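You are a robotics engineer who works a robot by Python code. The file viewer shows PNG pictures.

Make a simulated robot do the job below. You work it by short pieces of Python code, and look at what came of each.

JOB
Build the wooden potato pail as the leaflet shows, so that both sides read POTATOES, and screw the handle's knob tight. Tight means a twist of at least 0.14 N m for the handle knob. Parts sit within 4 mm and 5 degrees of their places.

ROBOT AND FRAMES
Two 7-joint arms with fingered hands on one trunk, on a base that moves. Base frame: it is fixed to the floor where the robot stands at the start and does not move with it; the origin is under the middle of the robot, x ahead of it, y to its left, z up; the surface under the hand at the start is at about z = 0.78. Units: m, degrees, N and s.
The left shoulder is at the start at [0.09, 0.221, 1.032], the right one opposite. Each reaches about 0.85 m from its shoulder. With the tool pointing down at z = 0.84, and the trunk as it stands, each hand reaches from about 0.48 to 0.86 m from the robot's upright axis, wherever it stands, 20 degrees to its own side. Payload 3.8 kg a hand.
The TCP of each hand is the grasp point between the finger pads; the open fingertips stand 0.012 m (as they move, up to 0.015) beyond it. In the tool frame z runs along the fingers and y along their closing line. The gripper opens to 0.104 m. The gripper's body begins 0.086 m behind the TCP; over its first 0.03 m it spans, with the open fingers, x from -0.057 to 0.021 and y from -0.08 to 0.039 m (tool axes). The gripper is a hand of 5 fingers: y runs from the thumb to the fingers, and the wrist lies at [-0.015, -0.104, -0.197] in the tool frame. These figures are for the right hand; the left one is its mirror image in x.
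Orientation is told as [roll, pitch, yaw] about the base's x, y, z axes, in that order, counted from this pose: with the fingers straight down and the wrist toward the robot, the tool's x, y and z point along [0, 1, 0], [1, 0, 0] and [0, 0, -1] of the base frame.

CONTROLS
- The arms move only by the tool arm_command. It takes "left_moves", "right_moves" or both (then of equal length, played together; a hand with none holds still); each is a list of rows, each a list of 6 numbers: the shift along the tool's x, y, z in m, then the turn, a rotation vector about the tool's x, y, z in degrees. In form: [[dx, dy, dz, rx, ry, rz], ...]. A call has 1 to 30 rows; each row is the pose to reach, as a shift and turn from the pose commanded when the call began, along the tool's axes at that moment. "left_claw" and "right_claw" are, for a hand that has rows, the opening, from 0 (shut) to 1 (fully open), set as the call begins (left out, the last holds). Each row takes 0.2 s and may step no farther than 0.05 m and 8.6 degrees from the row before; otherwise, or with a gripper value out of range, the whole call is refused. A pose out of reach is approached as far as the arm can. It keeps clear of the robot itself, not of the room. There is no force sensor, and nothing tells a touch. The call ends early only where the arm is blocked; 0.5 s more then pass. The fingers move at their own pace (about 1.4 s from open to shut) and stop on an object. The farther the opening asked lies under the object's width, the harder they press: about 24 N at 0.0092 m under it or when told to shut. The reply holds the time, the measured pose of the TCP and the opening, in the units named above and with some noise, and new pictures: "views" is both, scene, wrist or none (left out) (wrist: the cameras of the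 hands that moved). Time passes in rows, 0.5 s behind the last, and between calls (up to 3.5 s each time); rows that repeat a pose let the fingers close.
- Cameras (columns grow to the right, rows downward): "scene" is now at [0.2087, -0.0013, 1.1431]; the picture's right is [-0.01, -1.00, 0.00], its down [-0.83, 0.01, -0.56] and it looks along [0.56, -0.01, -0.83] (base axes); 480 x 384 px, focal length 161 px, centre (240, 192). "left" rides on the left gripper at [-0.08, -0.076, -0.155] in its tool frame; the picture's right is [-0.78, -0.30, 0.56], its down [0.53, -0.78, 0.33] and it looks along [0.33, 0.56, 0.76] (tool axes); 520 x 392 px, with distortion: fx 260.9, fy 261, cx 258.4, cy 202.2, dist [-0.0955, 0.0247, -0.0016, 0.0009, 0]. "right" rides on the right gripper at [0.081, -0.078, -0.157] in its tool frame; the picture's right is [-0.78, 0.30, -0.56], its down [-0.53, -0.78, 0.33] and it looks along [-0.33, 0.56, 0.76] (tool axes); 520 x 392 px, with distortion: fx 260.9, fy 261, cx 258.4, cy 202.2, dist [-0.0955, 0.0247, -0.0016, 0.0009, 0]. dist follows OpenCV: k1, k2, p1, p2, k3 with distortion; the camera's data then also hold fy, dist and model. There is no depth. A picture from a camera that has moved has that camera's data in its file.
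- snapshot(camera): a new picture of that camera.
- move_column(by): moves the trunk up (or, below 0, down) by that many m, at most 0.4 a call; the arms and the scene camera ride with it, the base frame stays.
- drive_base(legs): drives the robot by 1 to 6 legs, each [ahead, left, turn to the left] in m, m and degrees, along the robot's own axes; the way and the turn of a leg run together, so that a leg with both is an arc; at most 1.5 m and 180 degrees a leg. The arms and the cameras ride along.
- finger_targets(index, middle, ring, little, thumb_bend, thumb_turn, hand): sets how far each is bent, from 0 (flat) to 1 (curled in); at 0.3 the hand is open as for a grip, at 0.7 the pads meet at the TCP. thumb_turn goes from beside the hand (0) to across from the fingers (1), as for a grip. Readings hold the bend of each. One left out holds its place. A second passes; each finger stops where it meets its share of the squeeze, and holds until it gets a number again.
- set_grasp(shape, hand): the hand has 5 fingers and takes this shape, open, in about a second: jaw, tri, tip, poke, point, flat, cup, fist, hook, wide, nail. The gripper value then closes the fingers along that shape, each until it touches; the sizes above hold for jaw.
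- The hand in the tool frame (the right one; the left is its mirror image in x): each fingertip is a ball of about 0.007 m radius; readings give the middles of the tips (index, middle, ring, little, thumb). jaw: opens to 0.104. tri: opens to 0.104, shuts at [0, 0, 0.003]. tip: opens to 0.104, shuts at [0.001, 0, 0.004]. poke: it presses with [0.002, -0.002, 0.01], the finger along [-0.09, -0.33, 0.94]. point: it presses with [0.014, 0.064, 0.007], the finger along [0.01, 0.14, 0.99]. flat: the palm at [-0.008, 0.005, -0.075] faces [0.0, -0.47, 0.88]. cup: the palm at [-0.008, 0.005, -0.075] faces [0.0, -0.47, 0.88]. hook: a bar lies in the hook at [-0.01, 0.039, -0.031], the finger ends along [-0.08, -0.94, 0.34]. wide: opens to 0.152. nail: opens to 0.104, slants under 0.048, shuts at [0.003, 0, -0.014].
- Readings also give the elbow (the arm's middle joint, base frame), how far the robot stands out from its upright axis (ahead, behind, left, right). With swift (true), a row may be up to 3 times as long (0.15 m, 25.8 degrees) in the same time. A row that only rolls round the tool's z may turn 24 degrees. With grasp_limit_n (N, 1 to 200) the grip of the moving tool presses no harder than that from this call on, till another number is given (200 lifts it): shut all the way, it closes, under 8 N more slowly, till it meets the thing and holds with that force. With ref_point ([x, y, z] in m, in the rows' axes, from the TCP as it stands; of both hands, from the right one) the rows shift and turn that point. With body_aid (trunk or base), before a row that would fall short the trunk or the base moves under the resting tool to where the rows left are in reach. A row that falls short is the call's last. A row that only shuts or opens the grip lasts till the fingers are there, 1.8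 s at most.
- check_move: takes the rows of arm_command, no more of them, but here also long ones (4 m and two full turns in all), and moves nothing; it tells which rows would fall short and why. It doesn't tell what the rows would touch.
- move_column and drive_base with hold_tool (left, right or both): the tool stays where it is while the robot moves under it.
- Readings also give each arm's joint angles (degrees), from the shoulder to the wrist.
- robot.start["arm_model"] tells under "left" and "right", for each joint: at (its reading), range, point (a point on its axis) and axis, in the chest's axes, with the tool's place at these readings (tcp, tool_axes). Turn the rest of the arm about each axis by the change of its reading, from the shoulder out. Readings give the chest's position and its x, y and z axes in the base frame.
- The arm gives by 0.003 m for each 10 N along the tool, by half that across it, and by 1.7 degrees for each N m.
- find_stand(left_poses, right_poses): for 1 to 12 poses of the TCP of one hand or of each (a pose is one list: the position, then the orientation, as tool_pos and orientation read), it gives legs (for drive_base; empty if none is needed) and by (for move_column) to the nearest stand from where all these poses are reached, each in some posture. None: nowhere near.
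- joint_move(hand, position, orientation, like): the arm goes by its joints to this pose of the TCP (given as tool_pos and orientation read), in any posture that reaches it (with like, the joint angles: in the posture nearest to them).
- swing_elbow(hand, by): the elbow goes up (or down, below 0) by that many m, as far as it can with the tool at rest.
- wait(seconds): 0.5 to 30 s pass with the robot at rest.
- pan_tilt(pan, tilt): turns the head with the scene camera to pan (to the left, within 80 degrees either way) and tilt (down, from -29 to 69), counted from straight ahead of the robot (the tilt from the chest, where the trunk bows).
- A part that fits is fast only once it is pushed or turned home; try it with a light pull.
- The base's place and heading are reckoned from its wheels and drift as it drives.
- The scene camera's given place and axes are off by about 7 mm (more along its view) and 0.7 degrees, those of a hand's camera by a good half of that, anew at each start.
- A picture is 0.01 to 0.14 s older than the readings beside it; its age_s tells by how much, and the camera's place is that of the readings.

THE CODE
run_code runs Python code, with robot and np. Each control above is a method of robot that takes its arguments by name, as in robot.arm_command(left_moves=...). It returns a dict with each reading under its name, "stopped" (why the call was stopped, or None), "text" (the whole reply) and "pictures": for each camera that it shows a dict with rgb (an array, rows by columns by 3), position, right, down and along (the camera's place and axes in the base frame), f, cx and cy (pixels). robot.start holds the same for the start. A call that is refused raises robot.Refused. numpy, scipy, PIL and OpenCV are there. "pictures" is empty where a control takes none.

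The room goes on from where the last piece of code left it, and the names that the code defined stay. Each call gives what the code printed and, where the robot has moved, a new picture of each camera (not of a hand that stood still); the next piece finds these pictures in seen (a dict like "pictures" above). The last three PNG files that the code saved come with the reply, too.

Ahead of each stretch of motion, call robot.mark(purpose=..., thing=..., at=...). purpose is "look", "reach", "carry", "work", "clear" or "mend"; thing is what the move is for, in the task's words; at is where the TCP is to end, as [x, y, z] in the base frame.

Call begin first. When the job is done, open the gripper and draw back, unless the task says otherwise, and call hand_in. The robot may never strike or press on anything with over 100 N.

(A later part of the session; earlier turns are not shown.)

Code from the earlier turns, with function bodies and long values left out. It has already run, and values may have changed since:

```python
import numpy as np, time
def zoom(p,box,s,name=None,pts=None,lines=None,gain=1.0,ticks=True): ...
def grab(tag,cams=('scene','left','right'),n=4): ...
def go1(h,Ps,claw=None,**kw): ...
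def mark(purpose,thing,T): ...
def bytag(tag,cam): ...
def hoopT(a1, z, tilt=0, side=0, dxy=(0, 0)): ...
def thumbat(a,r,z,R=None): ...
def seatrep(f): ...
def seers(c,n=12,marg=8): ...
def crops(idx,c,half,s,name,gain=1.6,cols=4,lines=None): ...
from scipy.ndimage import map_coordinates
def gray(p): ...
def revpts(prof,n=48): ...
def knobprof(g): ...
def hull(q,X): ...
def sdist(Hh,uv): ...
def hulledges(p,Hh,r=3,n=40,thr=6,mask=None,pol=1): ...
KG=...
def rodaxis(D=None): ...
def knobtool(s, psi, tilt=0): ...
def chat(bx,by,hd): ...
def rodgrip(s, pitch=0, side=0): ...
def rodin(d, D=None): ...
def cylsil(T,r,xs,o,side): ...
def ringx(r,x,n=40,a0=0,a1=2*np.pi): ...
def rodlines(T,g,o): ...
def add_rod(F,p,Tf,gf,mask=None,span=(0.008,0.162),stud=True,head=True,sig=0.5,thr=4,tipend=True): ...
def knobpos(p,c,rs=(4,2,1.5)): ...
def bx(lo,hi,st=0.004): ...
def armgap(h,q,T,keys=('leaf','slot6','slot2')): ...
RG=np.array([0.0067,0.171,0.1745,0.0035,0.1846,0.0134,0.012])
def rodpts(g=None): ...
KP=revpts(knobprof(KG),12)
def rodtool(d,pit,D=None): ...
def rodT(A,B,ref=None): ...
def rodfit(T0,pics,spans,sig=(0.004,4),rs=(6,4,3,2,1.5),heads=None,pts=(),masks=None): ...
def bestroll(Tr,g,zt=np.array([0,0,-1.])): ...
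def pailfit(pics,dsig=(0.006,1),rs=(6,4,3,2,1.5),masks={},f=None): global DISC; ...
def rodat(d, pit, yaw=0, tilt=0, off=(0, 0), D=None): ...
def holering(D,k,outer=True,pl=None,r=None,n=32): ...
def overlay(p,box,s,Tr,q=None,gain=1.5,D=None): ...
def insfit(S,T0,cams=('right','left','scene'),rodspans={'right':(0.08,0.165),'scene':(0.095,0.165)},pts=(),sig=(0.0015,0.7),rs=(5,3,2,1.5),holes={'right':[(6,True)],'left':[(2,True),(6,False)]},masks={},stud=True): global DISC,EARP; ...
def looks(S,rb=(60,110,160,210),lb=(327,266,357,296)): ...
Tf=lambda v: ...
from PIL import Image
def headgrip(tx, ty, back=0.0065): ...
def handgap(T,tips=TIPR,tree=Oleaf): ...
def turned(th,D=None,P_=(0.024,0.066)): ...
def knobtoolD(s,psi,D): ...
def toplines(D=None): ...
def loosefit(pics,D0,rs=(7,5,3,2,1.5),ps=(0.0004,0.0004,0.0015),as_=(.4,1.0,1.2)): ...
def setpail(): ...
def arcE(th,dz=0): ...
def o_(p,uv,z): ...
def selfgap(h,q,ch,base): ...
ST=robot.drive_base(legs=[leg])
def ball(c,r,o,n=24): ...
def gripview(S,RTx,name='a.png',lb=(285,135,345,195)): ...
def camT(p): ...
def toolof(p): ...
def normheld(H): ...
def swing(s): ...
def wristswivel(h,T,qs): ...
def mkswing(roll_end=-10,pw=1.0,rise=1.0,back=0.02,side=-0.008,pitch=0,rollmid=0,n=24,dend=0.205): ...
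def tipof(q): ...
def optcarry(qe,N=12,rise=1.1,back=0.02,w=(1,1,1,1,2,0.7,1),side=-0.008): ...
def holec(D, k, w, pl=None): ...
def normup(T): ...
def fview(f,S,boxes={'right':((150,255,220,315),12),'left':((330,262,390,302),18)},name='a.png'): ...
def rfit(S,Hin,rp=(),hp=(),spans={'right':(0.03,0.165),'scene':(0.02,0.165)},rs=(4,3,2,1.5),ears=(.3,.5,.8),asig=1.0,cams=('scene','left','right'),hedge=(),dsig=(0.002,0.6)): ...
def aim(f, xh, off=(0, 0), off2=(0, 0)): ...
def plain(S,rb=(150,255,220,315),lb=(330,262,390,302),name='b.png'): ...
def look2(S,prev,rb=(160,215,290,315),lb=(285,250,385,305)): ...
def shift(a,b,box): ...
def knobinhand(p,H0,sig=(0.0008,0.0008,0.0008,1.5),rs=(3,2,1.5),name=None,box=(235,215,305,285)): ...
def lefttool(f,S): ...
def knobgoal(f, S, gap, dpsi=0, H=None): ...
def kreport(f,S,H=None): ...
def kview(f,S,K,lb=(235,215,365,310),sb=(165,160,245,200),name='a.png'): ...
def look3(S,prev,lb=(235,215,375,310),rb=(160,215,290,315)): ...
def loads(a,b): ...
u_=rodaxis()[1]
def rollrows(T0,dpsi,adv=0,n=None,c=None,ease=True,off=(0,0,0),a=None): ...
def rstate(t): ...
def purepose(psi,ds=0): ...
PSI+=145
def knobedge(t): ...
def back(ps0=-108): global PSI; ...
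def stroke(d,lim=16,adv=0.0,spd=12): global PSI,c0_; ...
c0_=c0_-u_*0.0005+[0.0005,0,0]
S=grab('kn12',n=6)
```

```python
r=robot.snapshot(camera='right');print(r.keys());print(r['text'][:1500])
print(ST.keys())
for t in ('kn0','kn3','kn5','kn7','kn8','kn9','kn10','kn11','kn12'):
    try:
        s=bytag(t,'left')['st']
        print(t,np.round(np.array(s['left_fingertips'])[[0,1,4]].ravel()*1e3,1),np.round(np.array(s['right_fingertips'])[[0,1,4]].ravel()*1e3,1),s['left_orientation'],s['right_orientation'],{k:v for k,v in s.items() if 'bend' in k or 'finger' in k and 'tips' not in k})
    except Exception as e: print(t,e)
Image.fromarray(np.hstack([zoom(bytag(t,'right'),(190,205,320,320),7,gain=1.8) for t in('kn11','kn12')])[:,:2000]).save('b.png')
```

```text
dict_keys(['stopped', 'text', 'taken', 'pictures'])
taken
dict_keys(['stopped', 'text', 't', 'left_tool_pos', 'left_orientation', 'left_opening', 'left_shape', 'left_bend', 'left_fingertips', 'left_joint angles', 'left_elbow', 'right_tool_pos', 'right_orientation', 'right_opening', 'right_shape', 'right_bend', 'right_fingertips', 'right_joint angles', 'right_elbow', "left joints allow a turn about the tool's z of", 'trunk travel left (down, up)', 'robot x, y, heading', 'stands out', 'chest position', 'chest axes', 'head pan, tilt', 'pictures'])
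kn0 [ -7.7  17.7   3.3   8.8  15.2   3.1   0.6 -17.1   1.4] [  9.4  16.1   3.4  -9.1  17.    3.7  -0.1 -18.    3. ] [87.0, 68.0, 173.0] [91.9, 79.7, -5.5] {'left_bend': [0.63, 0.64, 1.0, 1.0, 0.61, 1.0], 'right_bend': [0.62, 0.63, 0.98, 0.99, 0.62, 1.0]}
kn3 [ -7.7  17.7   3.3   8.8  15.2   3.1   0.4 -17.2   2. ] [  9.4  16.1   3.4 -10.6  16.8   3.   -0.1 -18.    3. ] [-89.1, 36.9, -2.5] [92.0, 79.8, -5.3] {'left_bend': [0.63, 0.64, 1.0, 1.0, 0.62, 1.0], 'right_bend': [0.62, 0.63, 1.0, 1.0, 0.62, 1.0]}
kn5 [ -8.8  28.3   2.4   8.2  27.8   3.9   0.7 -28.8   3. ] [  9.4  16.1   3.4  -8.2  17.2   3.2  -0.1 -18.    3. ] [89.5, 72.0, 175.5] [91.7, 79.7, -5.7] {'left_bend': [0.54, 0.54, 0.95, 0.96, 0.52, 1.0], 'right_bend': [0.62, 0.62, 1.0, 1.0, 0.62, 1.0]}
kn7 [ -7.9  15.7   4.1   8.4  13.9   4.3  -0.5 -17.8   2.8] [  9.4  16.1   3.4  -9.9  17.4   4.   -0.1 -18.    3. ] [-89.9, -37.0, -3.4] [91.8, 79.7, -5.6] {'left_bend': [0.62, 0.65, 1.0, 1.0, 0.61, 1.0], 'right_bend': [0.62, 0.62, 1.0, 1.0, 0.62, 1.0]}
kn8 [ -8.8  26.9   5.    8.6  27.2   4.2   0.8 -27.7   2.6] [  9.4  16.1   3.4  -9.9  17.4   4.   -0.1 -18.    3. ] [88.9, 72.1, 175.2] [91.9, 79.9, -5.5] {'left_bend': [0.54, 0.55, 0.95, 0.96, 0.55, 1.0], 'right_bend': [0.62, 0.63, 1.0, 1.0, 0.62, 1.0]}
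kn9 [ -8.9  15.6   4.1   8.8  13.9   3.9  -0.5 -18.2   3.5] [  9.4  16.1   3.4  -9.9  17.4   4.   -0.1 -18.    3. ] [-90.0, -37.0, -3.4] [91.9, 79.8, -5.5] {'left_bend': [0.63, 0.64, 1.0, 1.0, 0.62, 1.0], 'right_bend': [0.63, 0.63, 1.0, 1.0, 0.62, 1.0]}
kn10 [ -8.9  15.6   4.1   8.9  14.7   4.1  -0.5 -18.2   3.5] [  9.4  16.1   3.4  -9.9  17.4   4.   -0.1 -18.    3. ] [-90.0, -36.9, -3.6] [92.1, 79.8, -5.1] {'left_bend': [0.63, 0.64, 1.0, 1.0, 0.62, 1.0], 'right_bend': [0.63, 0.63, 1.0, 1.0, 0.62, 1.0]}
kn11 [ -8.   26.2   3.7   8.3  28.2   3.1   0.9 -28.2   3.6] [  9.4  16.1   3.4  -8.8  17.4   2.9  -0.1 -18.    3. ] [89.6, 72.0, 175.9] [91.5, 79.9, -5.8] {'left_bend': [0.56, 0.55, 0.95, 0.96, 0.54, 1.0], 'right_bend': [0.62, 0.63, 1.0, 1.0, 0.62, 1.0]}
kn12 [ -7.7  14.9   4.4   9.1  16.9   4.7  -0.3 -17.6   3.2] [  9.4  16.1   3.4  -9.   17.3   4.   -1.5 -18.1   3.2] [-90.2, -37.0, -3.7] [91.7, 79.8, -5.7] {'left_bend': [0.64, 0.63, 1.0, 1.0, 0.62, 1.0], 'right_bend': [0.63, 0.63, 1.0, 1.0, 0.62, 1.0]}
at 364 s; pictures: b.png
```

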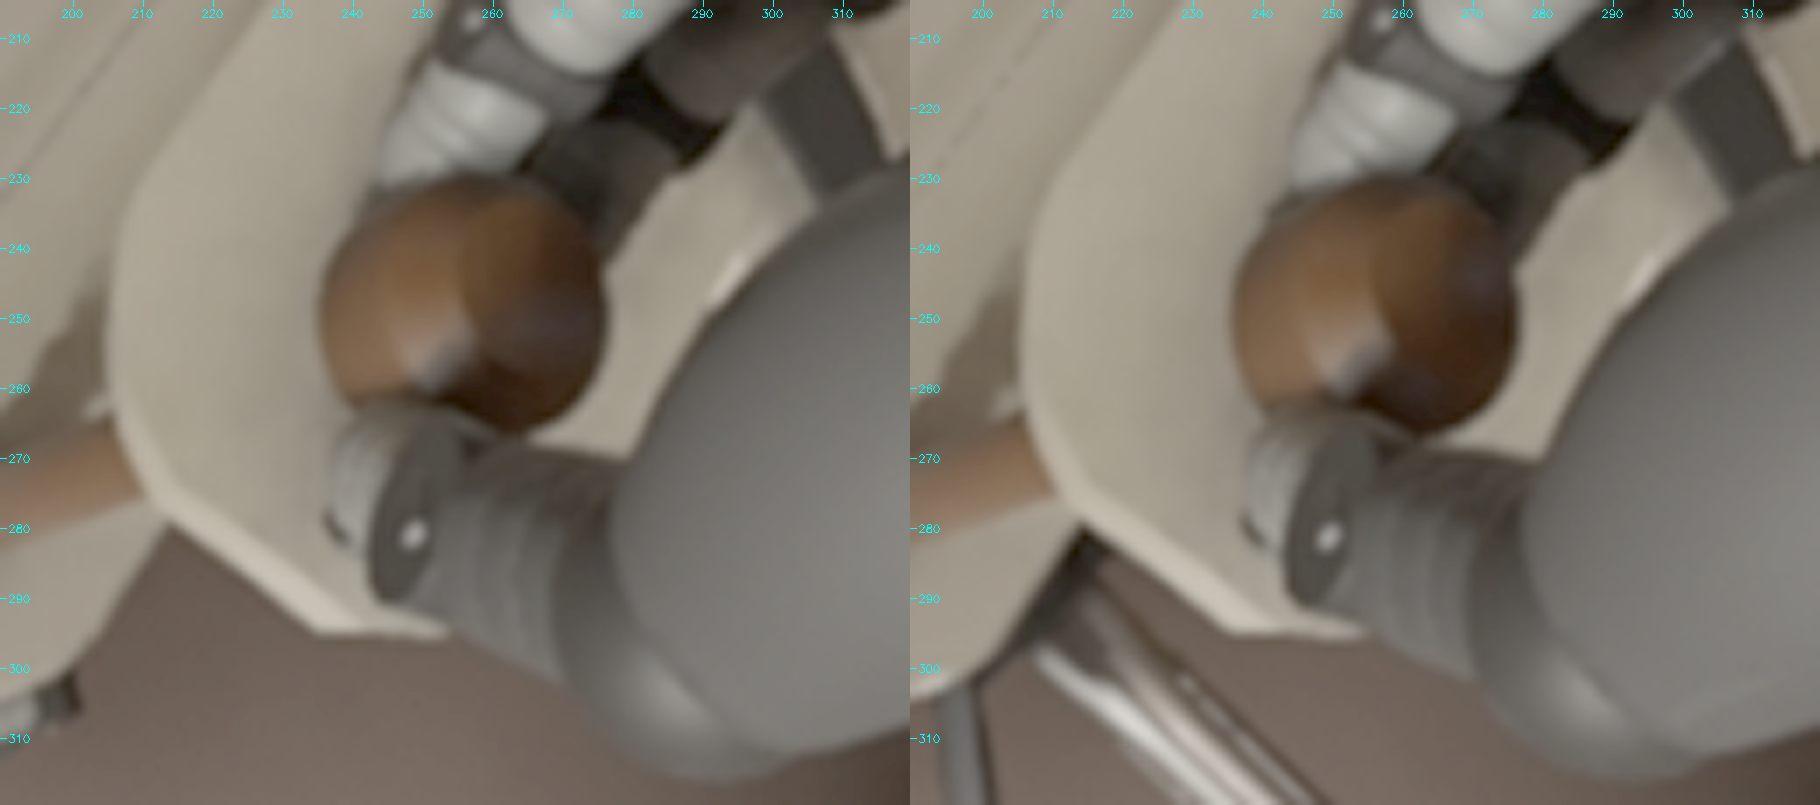

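```python
S=grab('kn12b',n=16)
from scipy.ndimage import gaussian_filter
def enh(p,box,z=10,s=3.0,k=7):
    g=p['rgb'].astype(float).mean(2);hp=(g-gaussian_filter(g,s))/(gaussian_filter(g,s)+8)
    a=np.clip(128+128*k*hp,0,255)[box[1]:box[3],box[0]:box[2]].astype(np.uint8)
    return np.array(Image.fromarray(a).resize((a.shape[1]*z,a.shape[0]*z),Image.BICUBIC))
tags=['kn7','kn8','kn9','kn11','kn12','kn12b']
Image.fromarray(np.vstack([np.hstack([enh(bytag(t,'right'),(232,226,282,272),z=13) for t in tags[i:i+3]]) for i in(0,3)])).save('a.png')
Image.fromarray(np.vstack([np.hstack([zoom(bytag(t,'right'),(232,226,282,272),13,gain=2.6) for t in tags[i:i+3]]) for i in(0,3)])).save('b.png')
Image.fromarray(np.vstack([np.hstack([zoom(bytag(t,'right'),(165,255,215,295),13,gain=2.0) for t in tags[i:i+3]]) for i in(0,3)])).save('c.png')
```

```text
at 364 s; pictures: a.png, b.png, c.png
```

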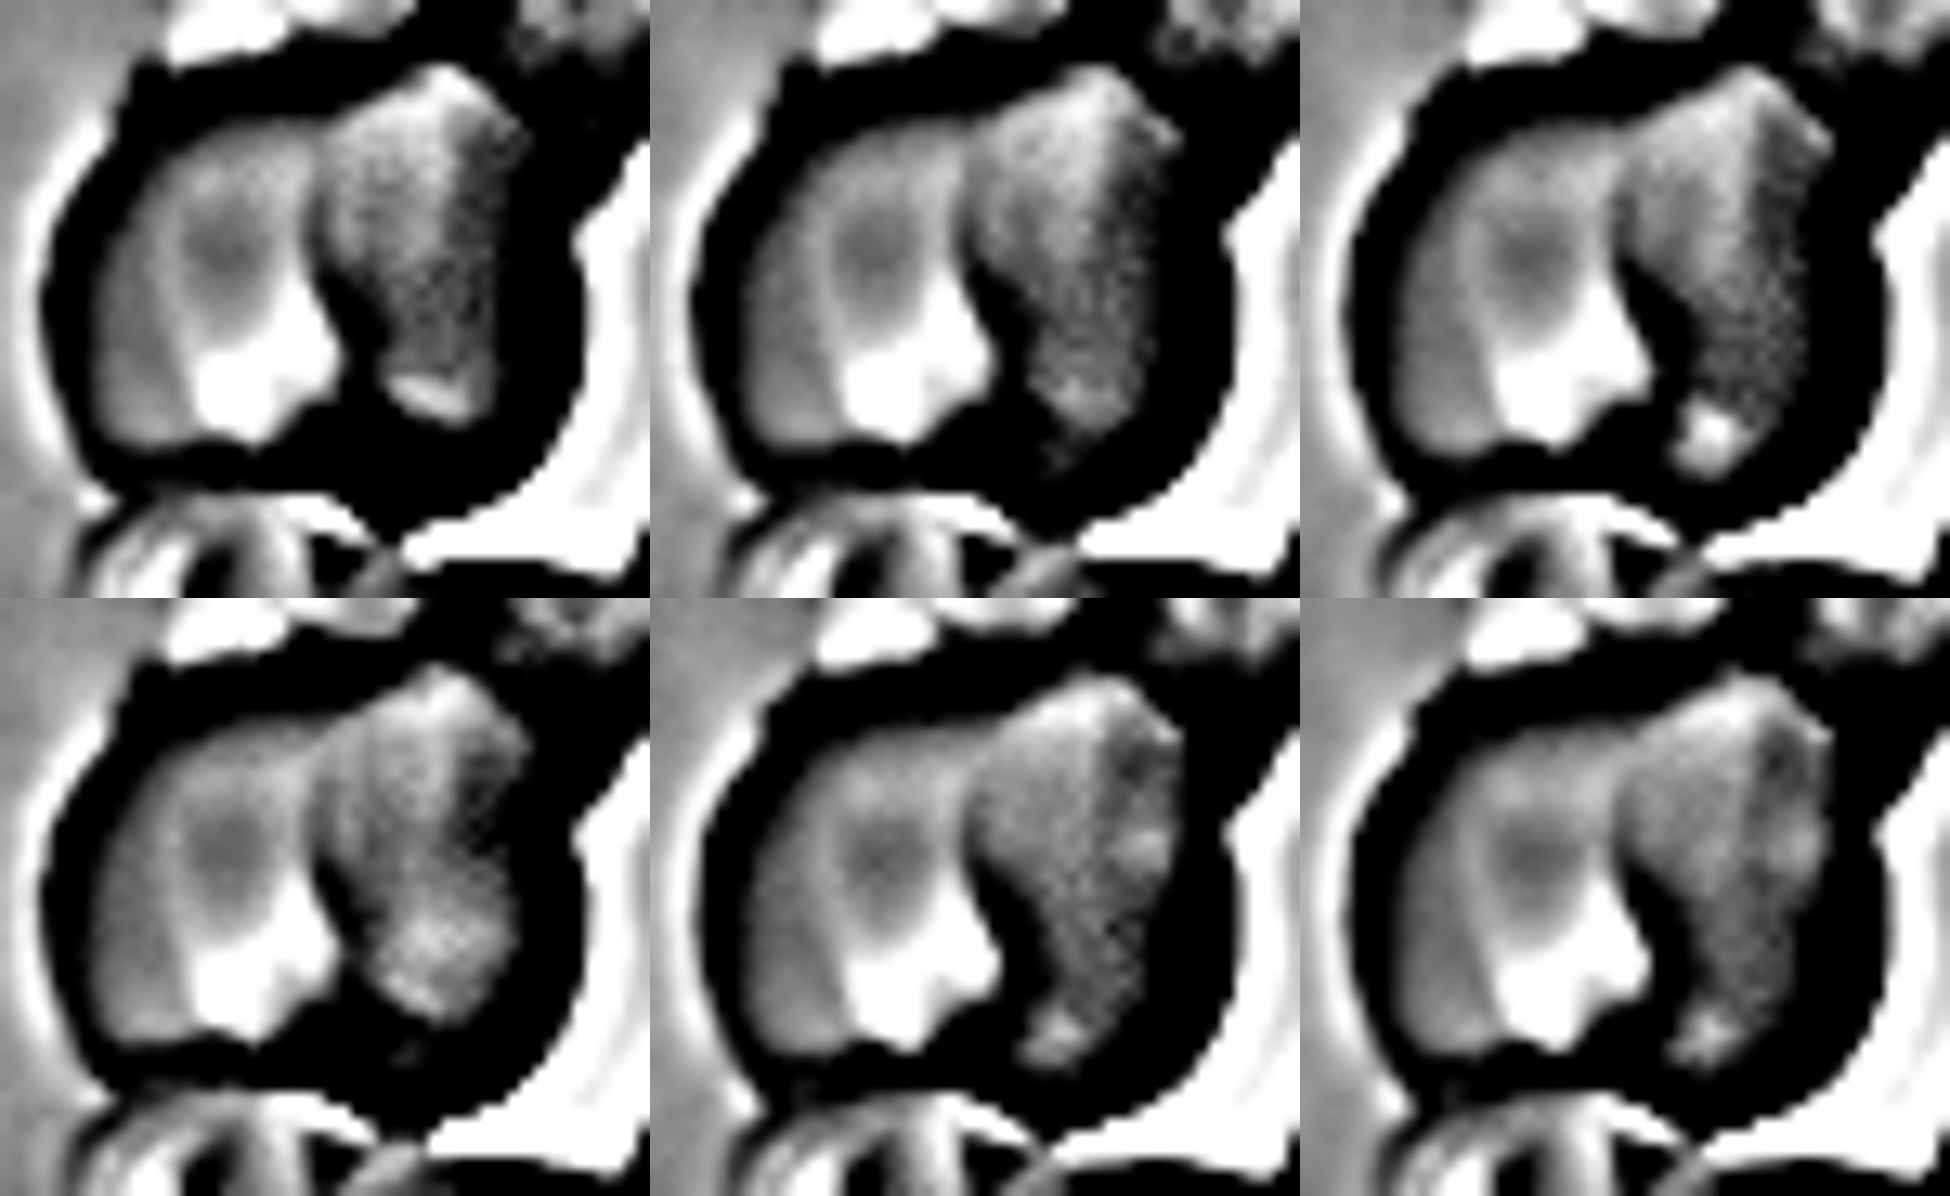

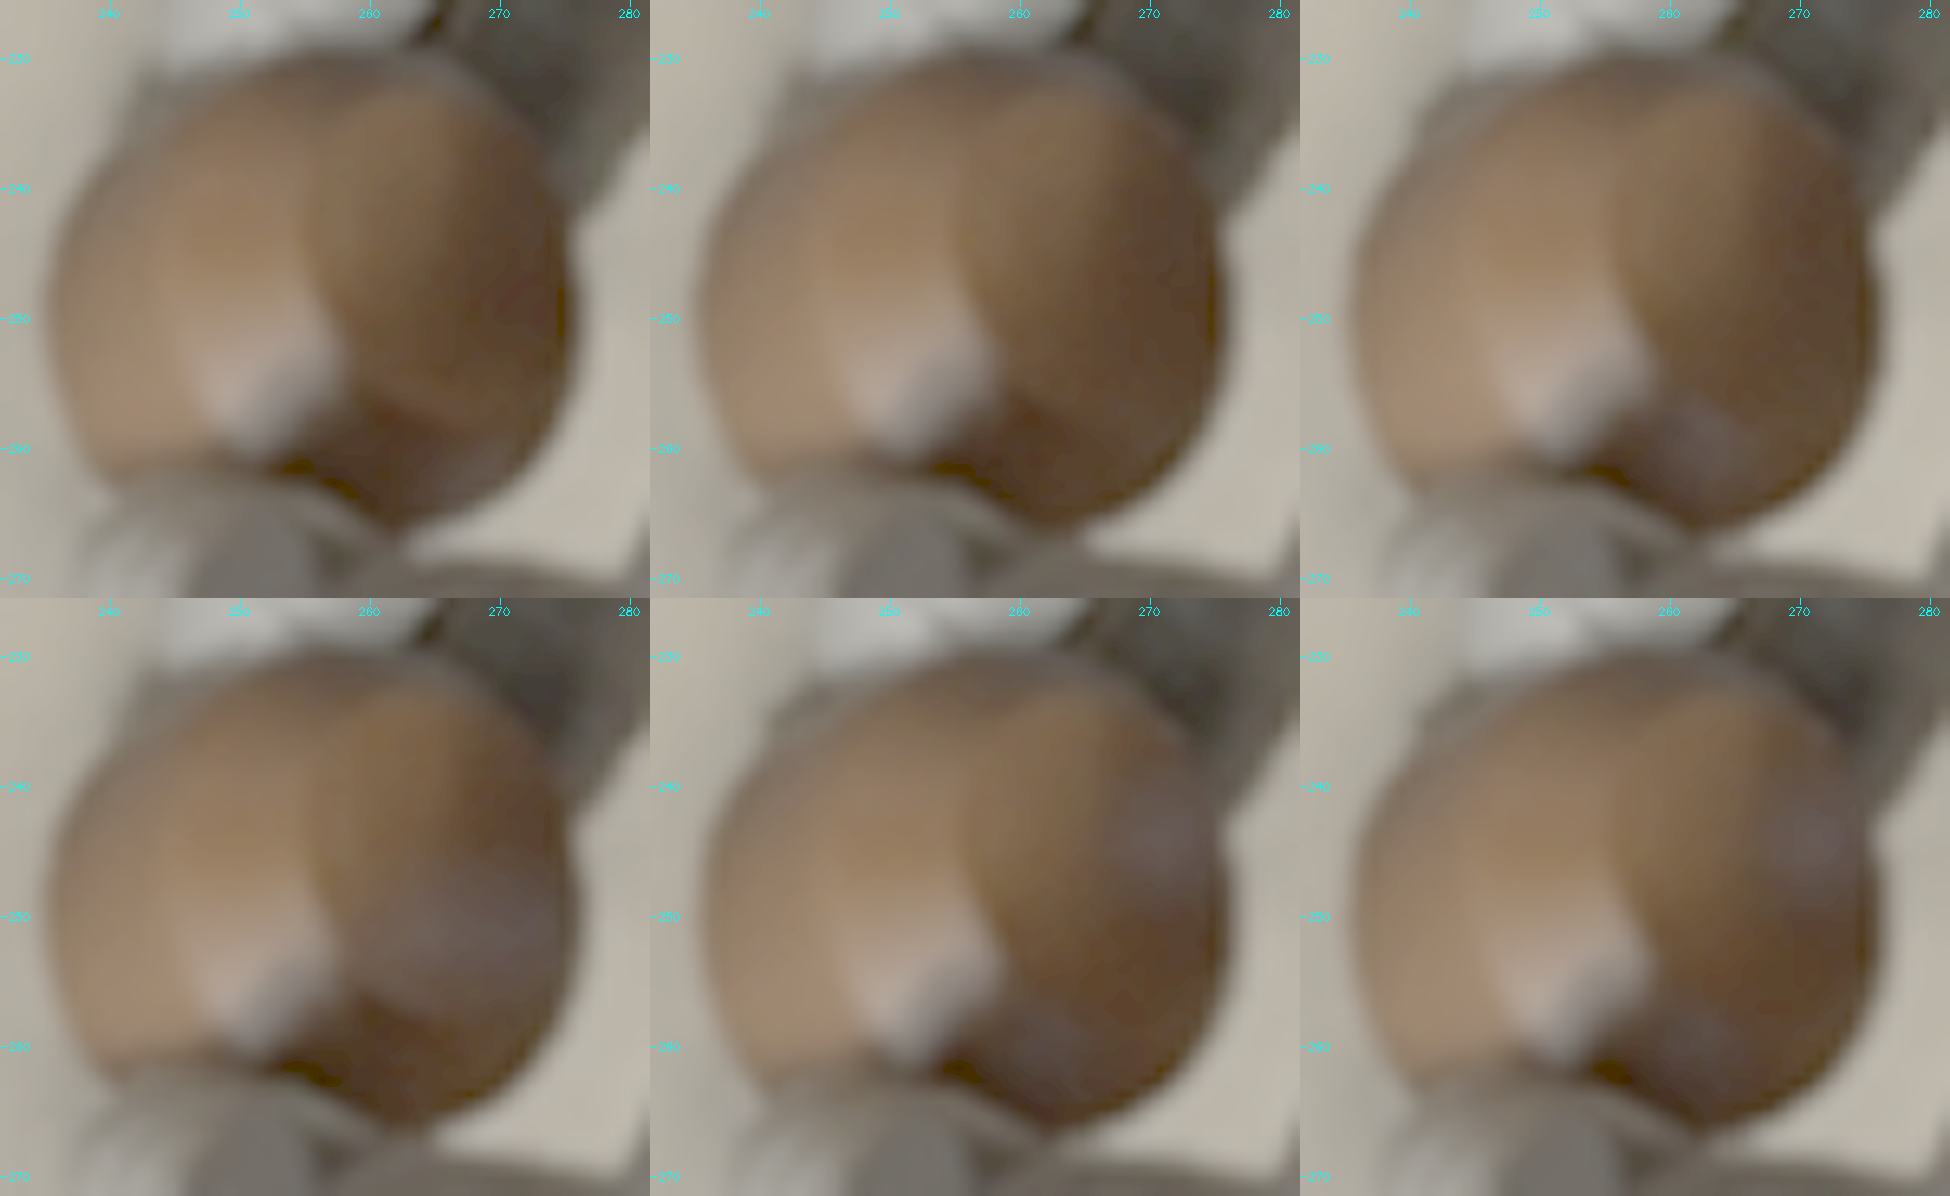

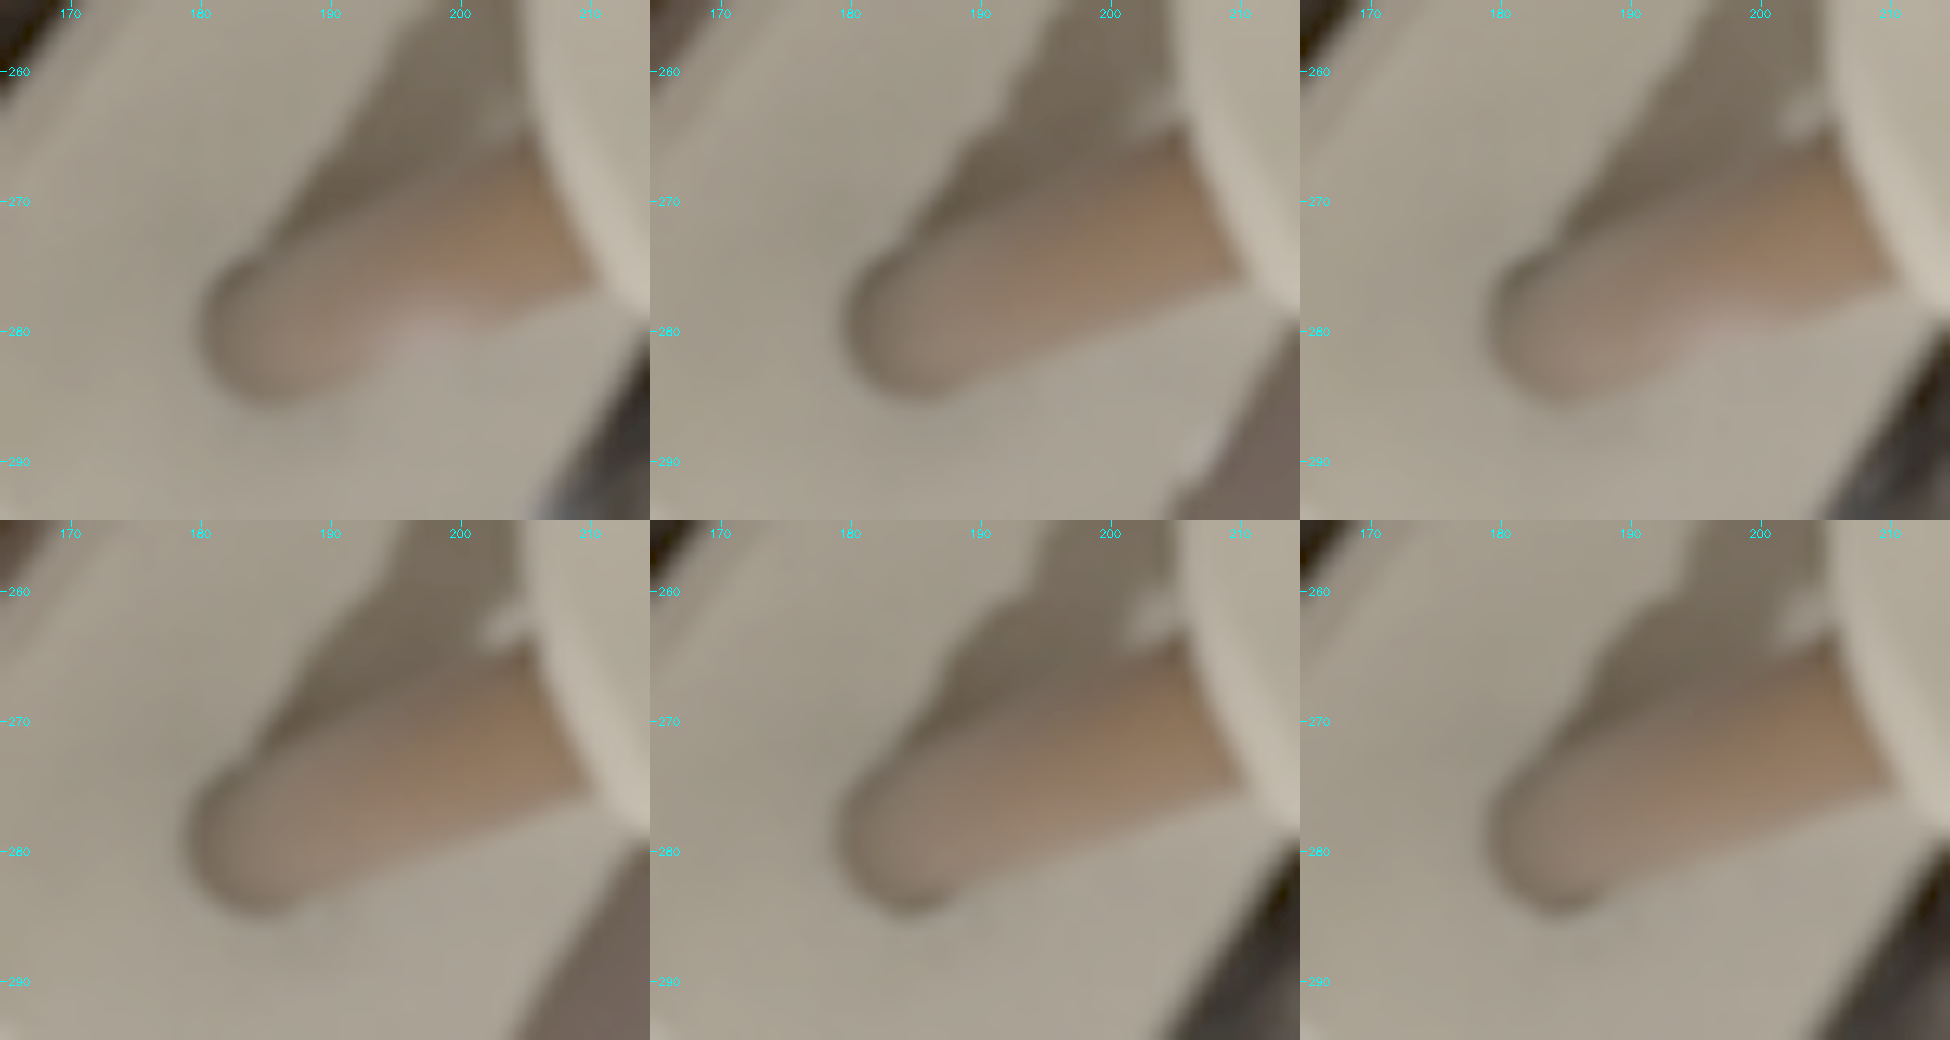

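```python
mark('work','screw the handle knob',purepose(37))
back()
S=grab('kn13',n=6)
def tipsmm(): 
    print(np.round(np.array(ST['left_fingertips'])[[0,1,4]].ravel()*1e3,1),np.round(np.array(ST['right_fingertips'])[[0,1,4]].ravel()*1e3,1),ST['left_orientation'],ST['right_orientation'],ST['right_tool_pos'])
tipsmm()
go1('left',[purepose(PSI)]*3,claw=0.0,grasp_limit_n=16,quiet=True)
S=grab('kn14',n=6);tipsmm()
def turn(d,adv=0.0,spd=12):
    global PSI,c0_
    n=int(np.ceil(d/spd))+1;w=np.r_[0.5,np.ones(n-2),0.5];s_=np.cumsum(w)/w.sum()
    go1('left',[purepose(PSI+d*s,-adv*s) for s in s_]);PSI+=d;c0_=c0_-u_*adv
turn(145)
S=grab('kn15',n=6);tipsmm()
for t in('kn11','kn12','kn13','kn14','kn15'):print(t,knobedge(t))
loads('kn12','kn13');loads('kn13','kn14');loads('kn14','kn15');loads('kn9','kn15')
look3(S,'kn14',lb=(200,205,340,330))
Image.fromarray(np.hstack([zoom(bytag(t,'right'),(190,205,320,320),7,gain=1.8) for t in('kn14','kn15')])[:,:2000]).save('a.png')
```

```text
t 368.2 stopped None base [-0.2025, 0.2553, -6.8] chest [-0.2105, 0.2577, 1.2236]
  left [0.3898, 0.3742, 0.9927] [89.6, 71.7, 175.9] open 0.0381 err mm [ 0.2  0.6 -0.8] deg [0.1 0.3 0. ] q [68.1, 39.9, -60.4, 50.0, 122.1, -91.7, 106.9]
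[ -8.3  26.5   3.2   8.2  27.3   4.    0.3 -28.7   2.7] [  9.4  16.1   3.4  -9.   17.3   4.    0.2 -18.4   3.7] [89.6, 71.7, 175.9] [91.8, 79.8, -5.6] [0.3744, 0.1738, 0.9952]
[ -8.3  15.9   4.5   8.3  14.9   4.1  -0.1 -17.9   3.1] [  9.4  16.1   3.4  -9.   17.3   4.    0.2 -18.4   3.7] [89.9, 72.0, 176.0] [91.8, 79.8, -5.6] [0.3743, 0.1742, 0.9952]
t 373.2 stopped None base [-0.2025, 0.2554, -6.8] chest [-0.2107, 0.258, 1.2233]
  left [0.3905, 0.3724, 0.9932] [-89.9, -37.0, -3.7] open 0.0191 err mm [ 0.9 -1.2 -0.3] deg [ 0.1 -0.   0.1] q [28.5, 23.1, -7.7, 58.4, 141.1, -66.8, -49.5]
[ -8.3  15.9   4.5   8.3  14.9   4.1  -0.1 -17.9   3.1] [  9.   16.    4.3  -9.   17.3   4.   -1.5 -17.5   2.8] [-89.9, -37.0, -3.7] [91.7, 79.7, -5.8] [0.3743, 0.174, 0.9953]
kn11 (np.float64(182.65), (0.0, 0.125, 0.99))
kn12 (np.float64(182.77), (0.0, 0.125, 0.99))
kn13 (np.float64(182.69), (0.0, 0.125, 0.99))
kn14 (np.float64(182.71), (0.0, 0.125, 0.99))
kn15 (np.float64(183.62), (0.0, 0.0, 1.0))
left: thumb (-2.375, 2.125, 0.2) index (1.375, -1.0, 0.11) knob top (-2.5, 2.75, 0.33) | right: thumb (-0.75, -0.375, 0.98) head (-0.375, -0.375, 0.89) leaflet (0.0, 1.75, 0.95) ear6 (-0.25, -0.125, 0.9) ear2 (0.5, 0.25, 0.67)
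left: thumb (1.625, -1.875, 0.18) index (-0.625, 2.5, 0.15) knob top (0.125, 1.125, 0.19) | right: thumb (0.0, 0.0, 0.99) head (0.0, 0.0, 0.98) leaflet (0.125, -1.125, 0.98) ear6 (0.0, 0.0, 0.99) ear2 (-0.125, -0.125, 0.67)
left: thumb (0.0, -0.375, 0.62) index (-0.125, 0.25, 0.59) knob top (-1.125, 1.25, 0.39) | right: thumb (0.75, 0.5, 0.99) head (0.5, 0.5, 0.91) leaflet (0.125, 0.0, 1.0) ear6 (0.375, 0.125, 0.9) ear2 (-0.375, -0.125, 0.64)
left: thumb (-0.5, -0.125, 0.95) index (-1.0, 0.75, 0.69) knob top (-1.125, 0.625, 0.79) | right: thumb (0.375, 0.125, 0.98) head (0.125, 0.375, 0.92) leaflet (0.125, -1.75, 0.96) ear6 (0.0, -0.375, 0.94) ear2 (-0.25, -0.5, 0.88)
at 373 s; pictures: scene, b.png, c.png, a.png
```

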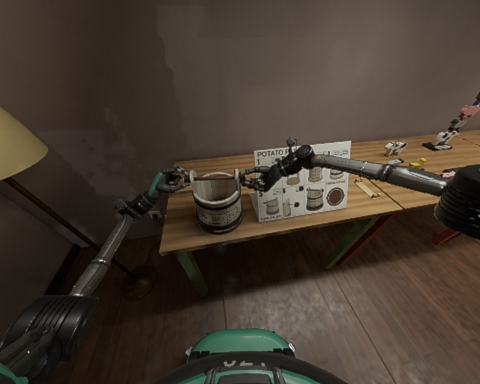

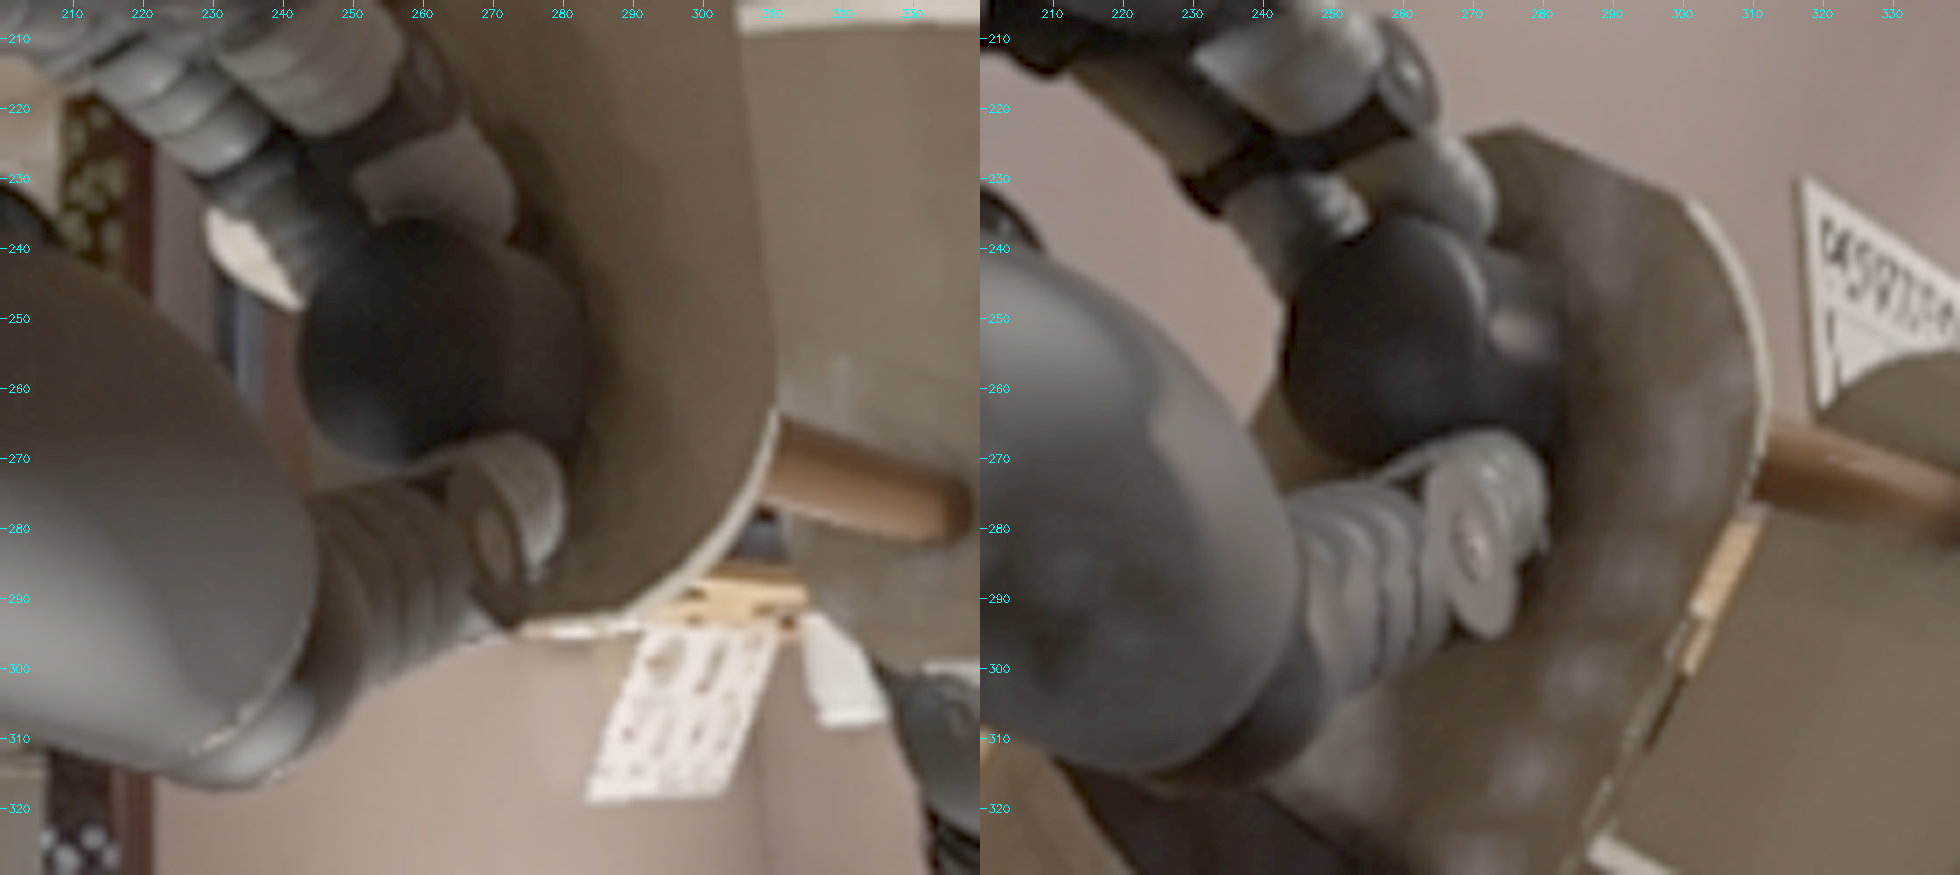

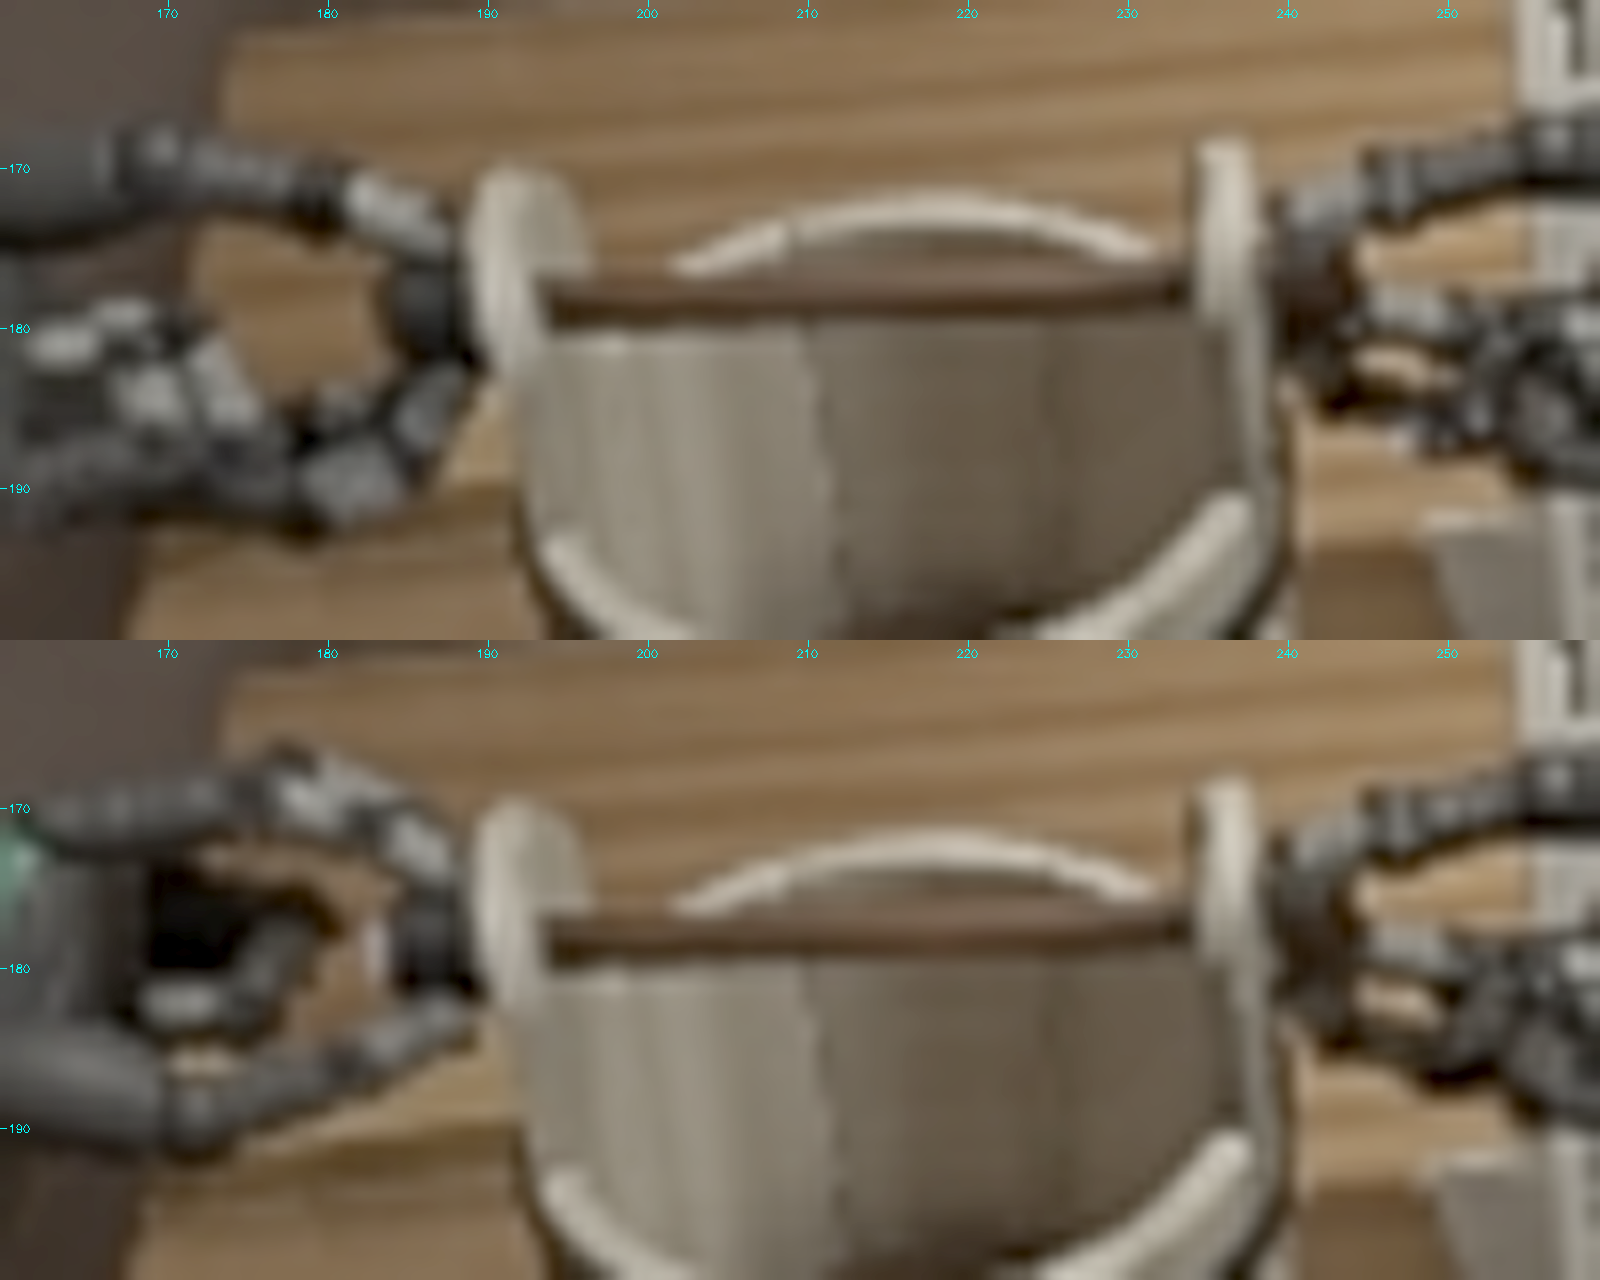

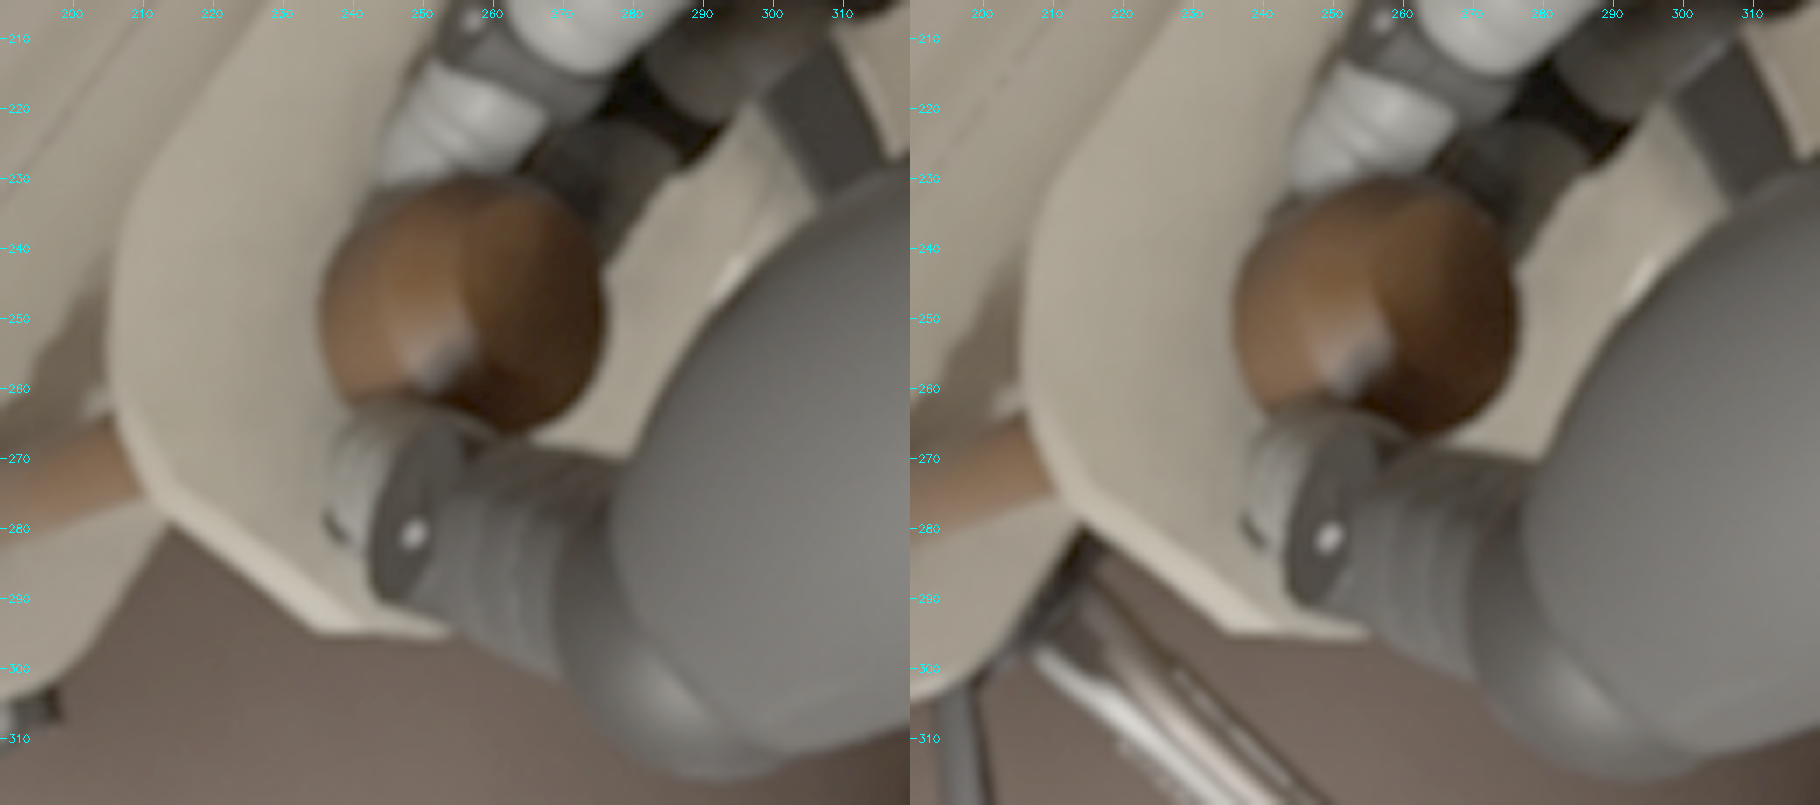

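```python
print(KG,RG,KP)
Image.fromarray(np.vstack([np.hstack([zoom(bytag(t,'left'),(225,215,325,305),9,gain=2.4) for t in ts]) for ts in(('kn5','kn8'),('kn11','kn13'))])).save('a.png')
```

```text
[0.0137 0.0164 0.005 ] [0.0067 0.171  0.1745 0.0035 0.1846 0.0134 0.012 ] [[ 0.0137  0.      0.    ]
 [ 0.0118  0.0068  0.    ]
 [ 0.0068  0.0118  0.    ]
 [ 0.      0.0137  0.    ]
 [-0.0068  0.0118  0.    ]
 [-0.0118  0.0068  0.    ]
 [-0.0137  0.      0.    ]
 [-0.0118 -0.0068  0.    ]
 [-0.0068 -0.0118  0.    ]
 [-0.     -0.0137  0.    ]
 [ 0.0068 -0.0118  0.    ]
 [ 0.0118 -0.0068  0.    ]
 [ 0.0137  0.      0.0164]
 [ 0.0118  0.0068  0.0164]
 [ 0.0068  0.0118  0.0164]
 [ 0.      0.0137  0.0164]
 [-0.0068  0.0118  0.0164]
 [-0.0118  0.0068  0.0164]
 [-0.0137  0.      0.0164]
 [-0.0118 -0.0068  0.0164]
 [-0.0068 -0.0118  0.0164]
 [-0.     -0.0137  0.0164]
 [ 0.0068 -0.0118  0.0164]
 [ 0.0118 -0.0068  0.0164]
 [ 0.0134  0.      0.0174]
 [ 0.0116  0.0067  0.0174]
 [ 0.0067  0.0116  0.0174]
 [ 0.      0.0134  0.0174]
 [-0.0067  0.0116  0.0174]
 [-0.0116  0.0067  0.0174]
 [-0.0134  0.      0.0174]
 [-0.0116 -0.0067  0.0174]
 [-0.0067 -0.0116  0.0174]
 [-0.     -0.0134  0.0174]
 [ 0.0067 -0.0116  0.0174]
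 [ 0.0116 -0.0067  0.0174]
 [ 0.0125  0.      0.0184]
 [ 0.0108  0.0063  0.0184]
 [ 0.0063  0.0108  0.0184]
 [ 0.      0.0125  0.0184]
 [-0.0063  0.0108  0.0184]
 [-0.0108  0.0063  0.0184]
 [-0.0125  0.      0.0184]
 [-0.0108 -0.0063  0.0184]
 [-0.0063 -0.0108  0.0184]
 [-0.     -0.0125  0.0184]
 [ 0.0063 -0.0108  0.0184]
 [ 0.0108 -0.0063  0.0184]
 [ 0.011   0.      0.0194]
 [ 0.0095  0.0055  0.0194]
 [ 0.0055  0.0095  0.0194]
 [ 0.      0.011   0.0194]
 [-0.0055  0.0095  0.0194]
 [-0.0095  0.0055  0.0194]
 [-0.011   0.      0.0194]
 [-0.0095 -0.0055  0.0194]
 [-0.0055 -0.0095  0.0194]
 [-0.     -0.011   0.0194]
 [ 0.0055 -0.0095  0.0194]
 [ 0.0095 -0.0055  0.0194]
 [ 0.009   0.      0.0201]
 [ 0.0078  0.0045  0.0201]
 [ 0.0045  0.0078  0.0201]
 [ 0.      0.009   0.0201]
 [-0.0045  0.0078  0.0201]
 [-0.0078  0.0045  0.0201]
 [-0.009   0.      0.0201]
 [-0.0078 -0.0045  0.0201]
 [-0.0045 -0.0078  0.0201]
 [-0.     -0.009   0.0201]
 [ 0.0045 -0.0078  0.0201]
 [ 0.0078 -0.0045  0.0201]
 [ 0.0066  0.      0.0208]
 [ 0.0057  0.0033  0.0208]
 [ 0.0033  0.0057  0.0208]
 [ 0.      0.0066  0.0208]
 [-0.0033  0.0057  0.0208]
 [-0.0057  0.0033  0.0208]
 [-0.0066  0.      0.0208]
 [-0.0057 -0.0033  0.0208]
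 [-0.0033 -0.0057  0.0208]
 [-0.     -0.0066  0.0208]
 [ 0.0033 -0.0057  0.0208]
 [ 0.0057 -0.0033  0.0208]
 [ 0.0039  0.      0.0212]
 [ 0.0034  0.0019  0.0212]
 [ 0.0019  0.0034  0.0212]
 [ 0.      0.0039  0.0212]
 [-0.0019  0.0034  0.0212]
 [-0.0034  0.0019  0.0212]
 [-0.0039  0.      0.0212]
 [-0.0034 -0.0019  0.0212]
 [-0.0019 -0.0034  0.0212]
 [-0.     -0.0039  0.0212]
 [ 0.0019 -0.0034  0.0212]
 [ 0.0034 -0.0019  0.0212]
 [ 0.001   0.      0.0214]
 [ 0.0008  0.0005  0.0214]
 [ 0.0005  0.0008  0.0214]
 [ 0.      0.001   0.0214]
 [-0.0005  0.0008  0.0214]
 [-0.0008  0.0005  0.0214]
 [-0.001   0.      0.0214]
 [-0.0008 -0.0005  0.0214]
 [-0.0005 -0.0008  0.0214]
 [-0.     -0.001   0.0214]
 [ 0.0005 -0.0008  0.0214]
 [ 0.0008 -0.0005  0.0214]]
at 373 s; pictures: a.png
```

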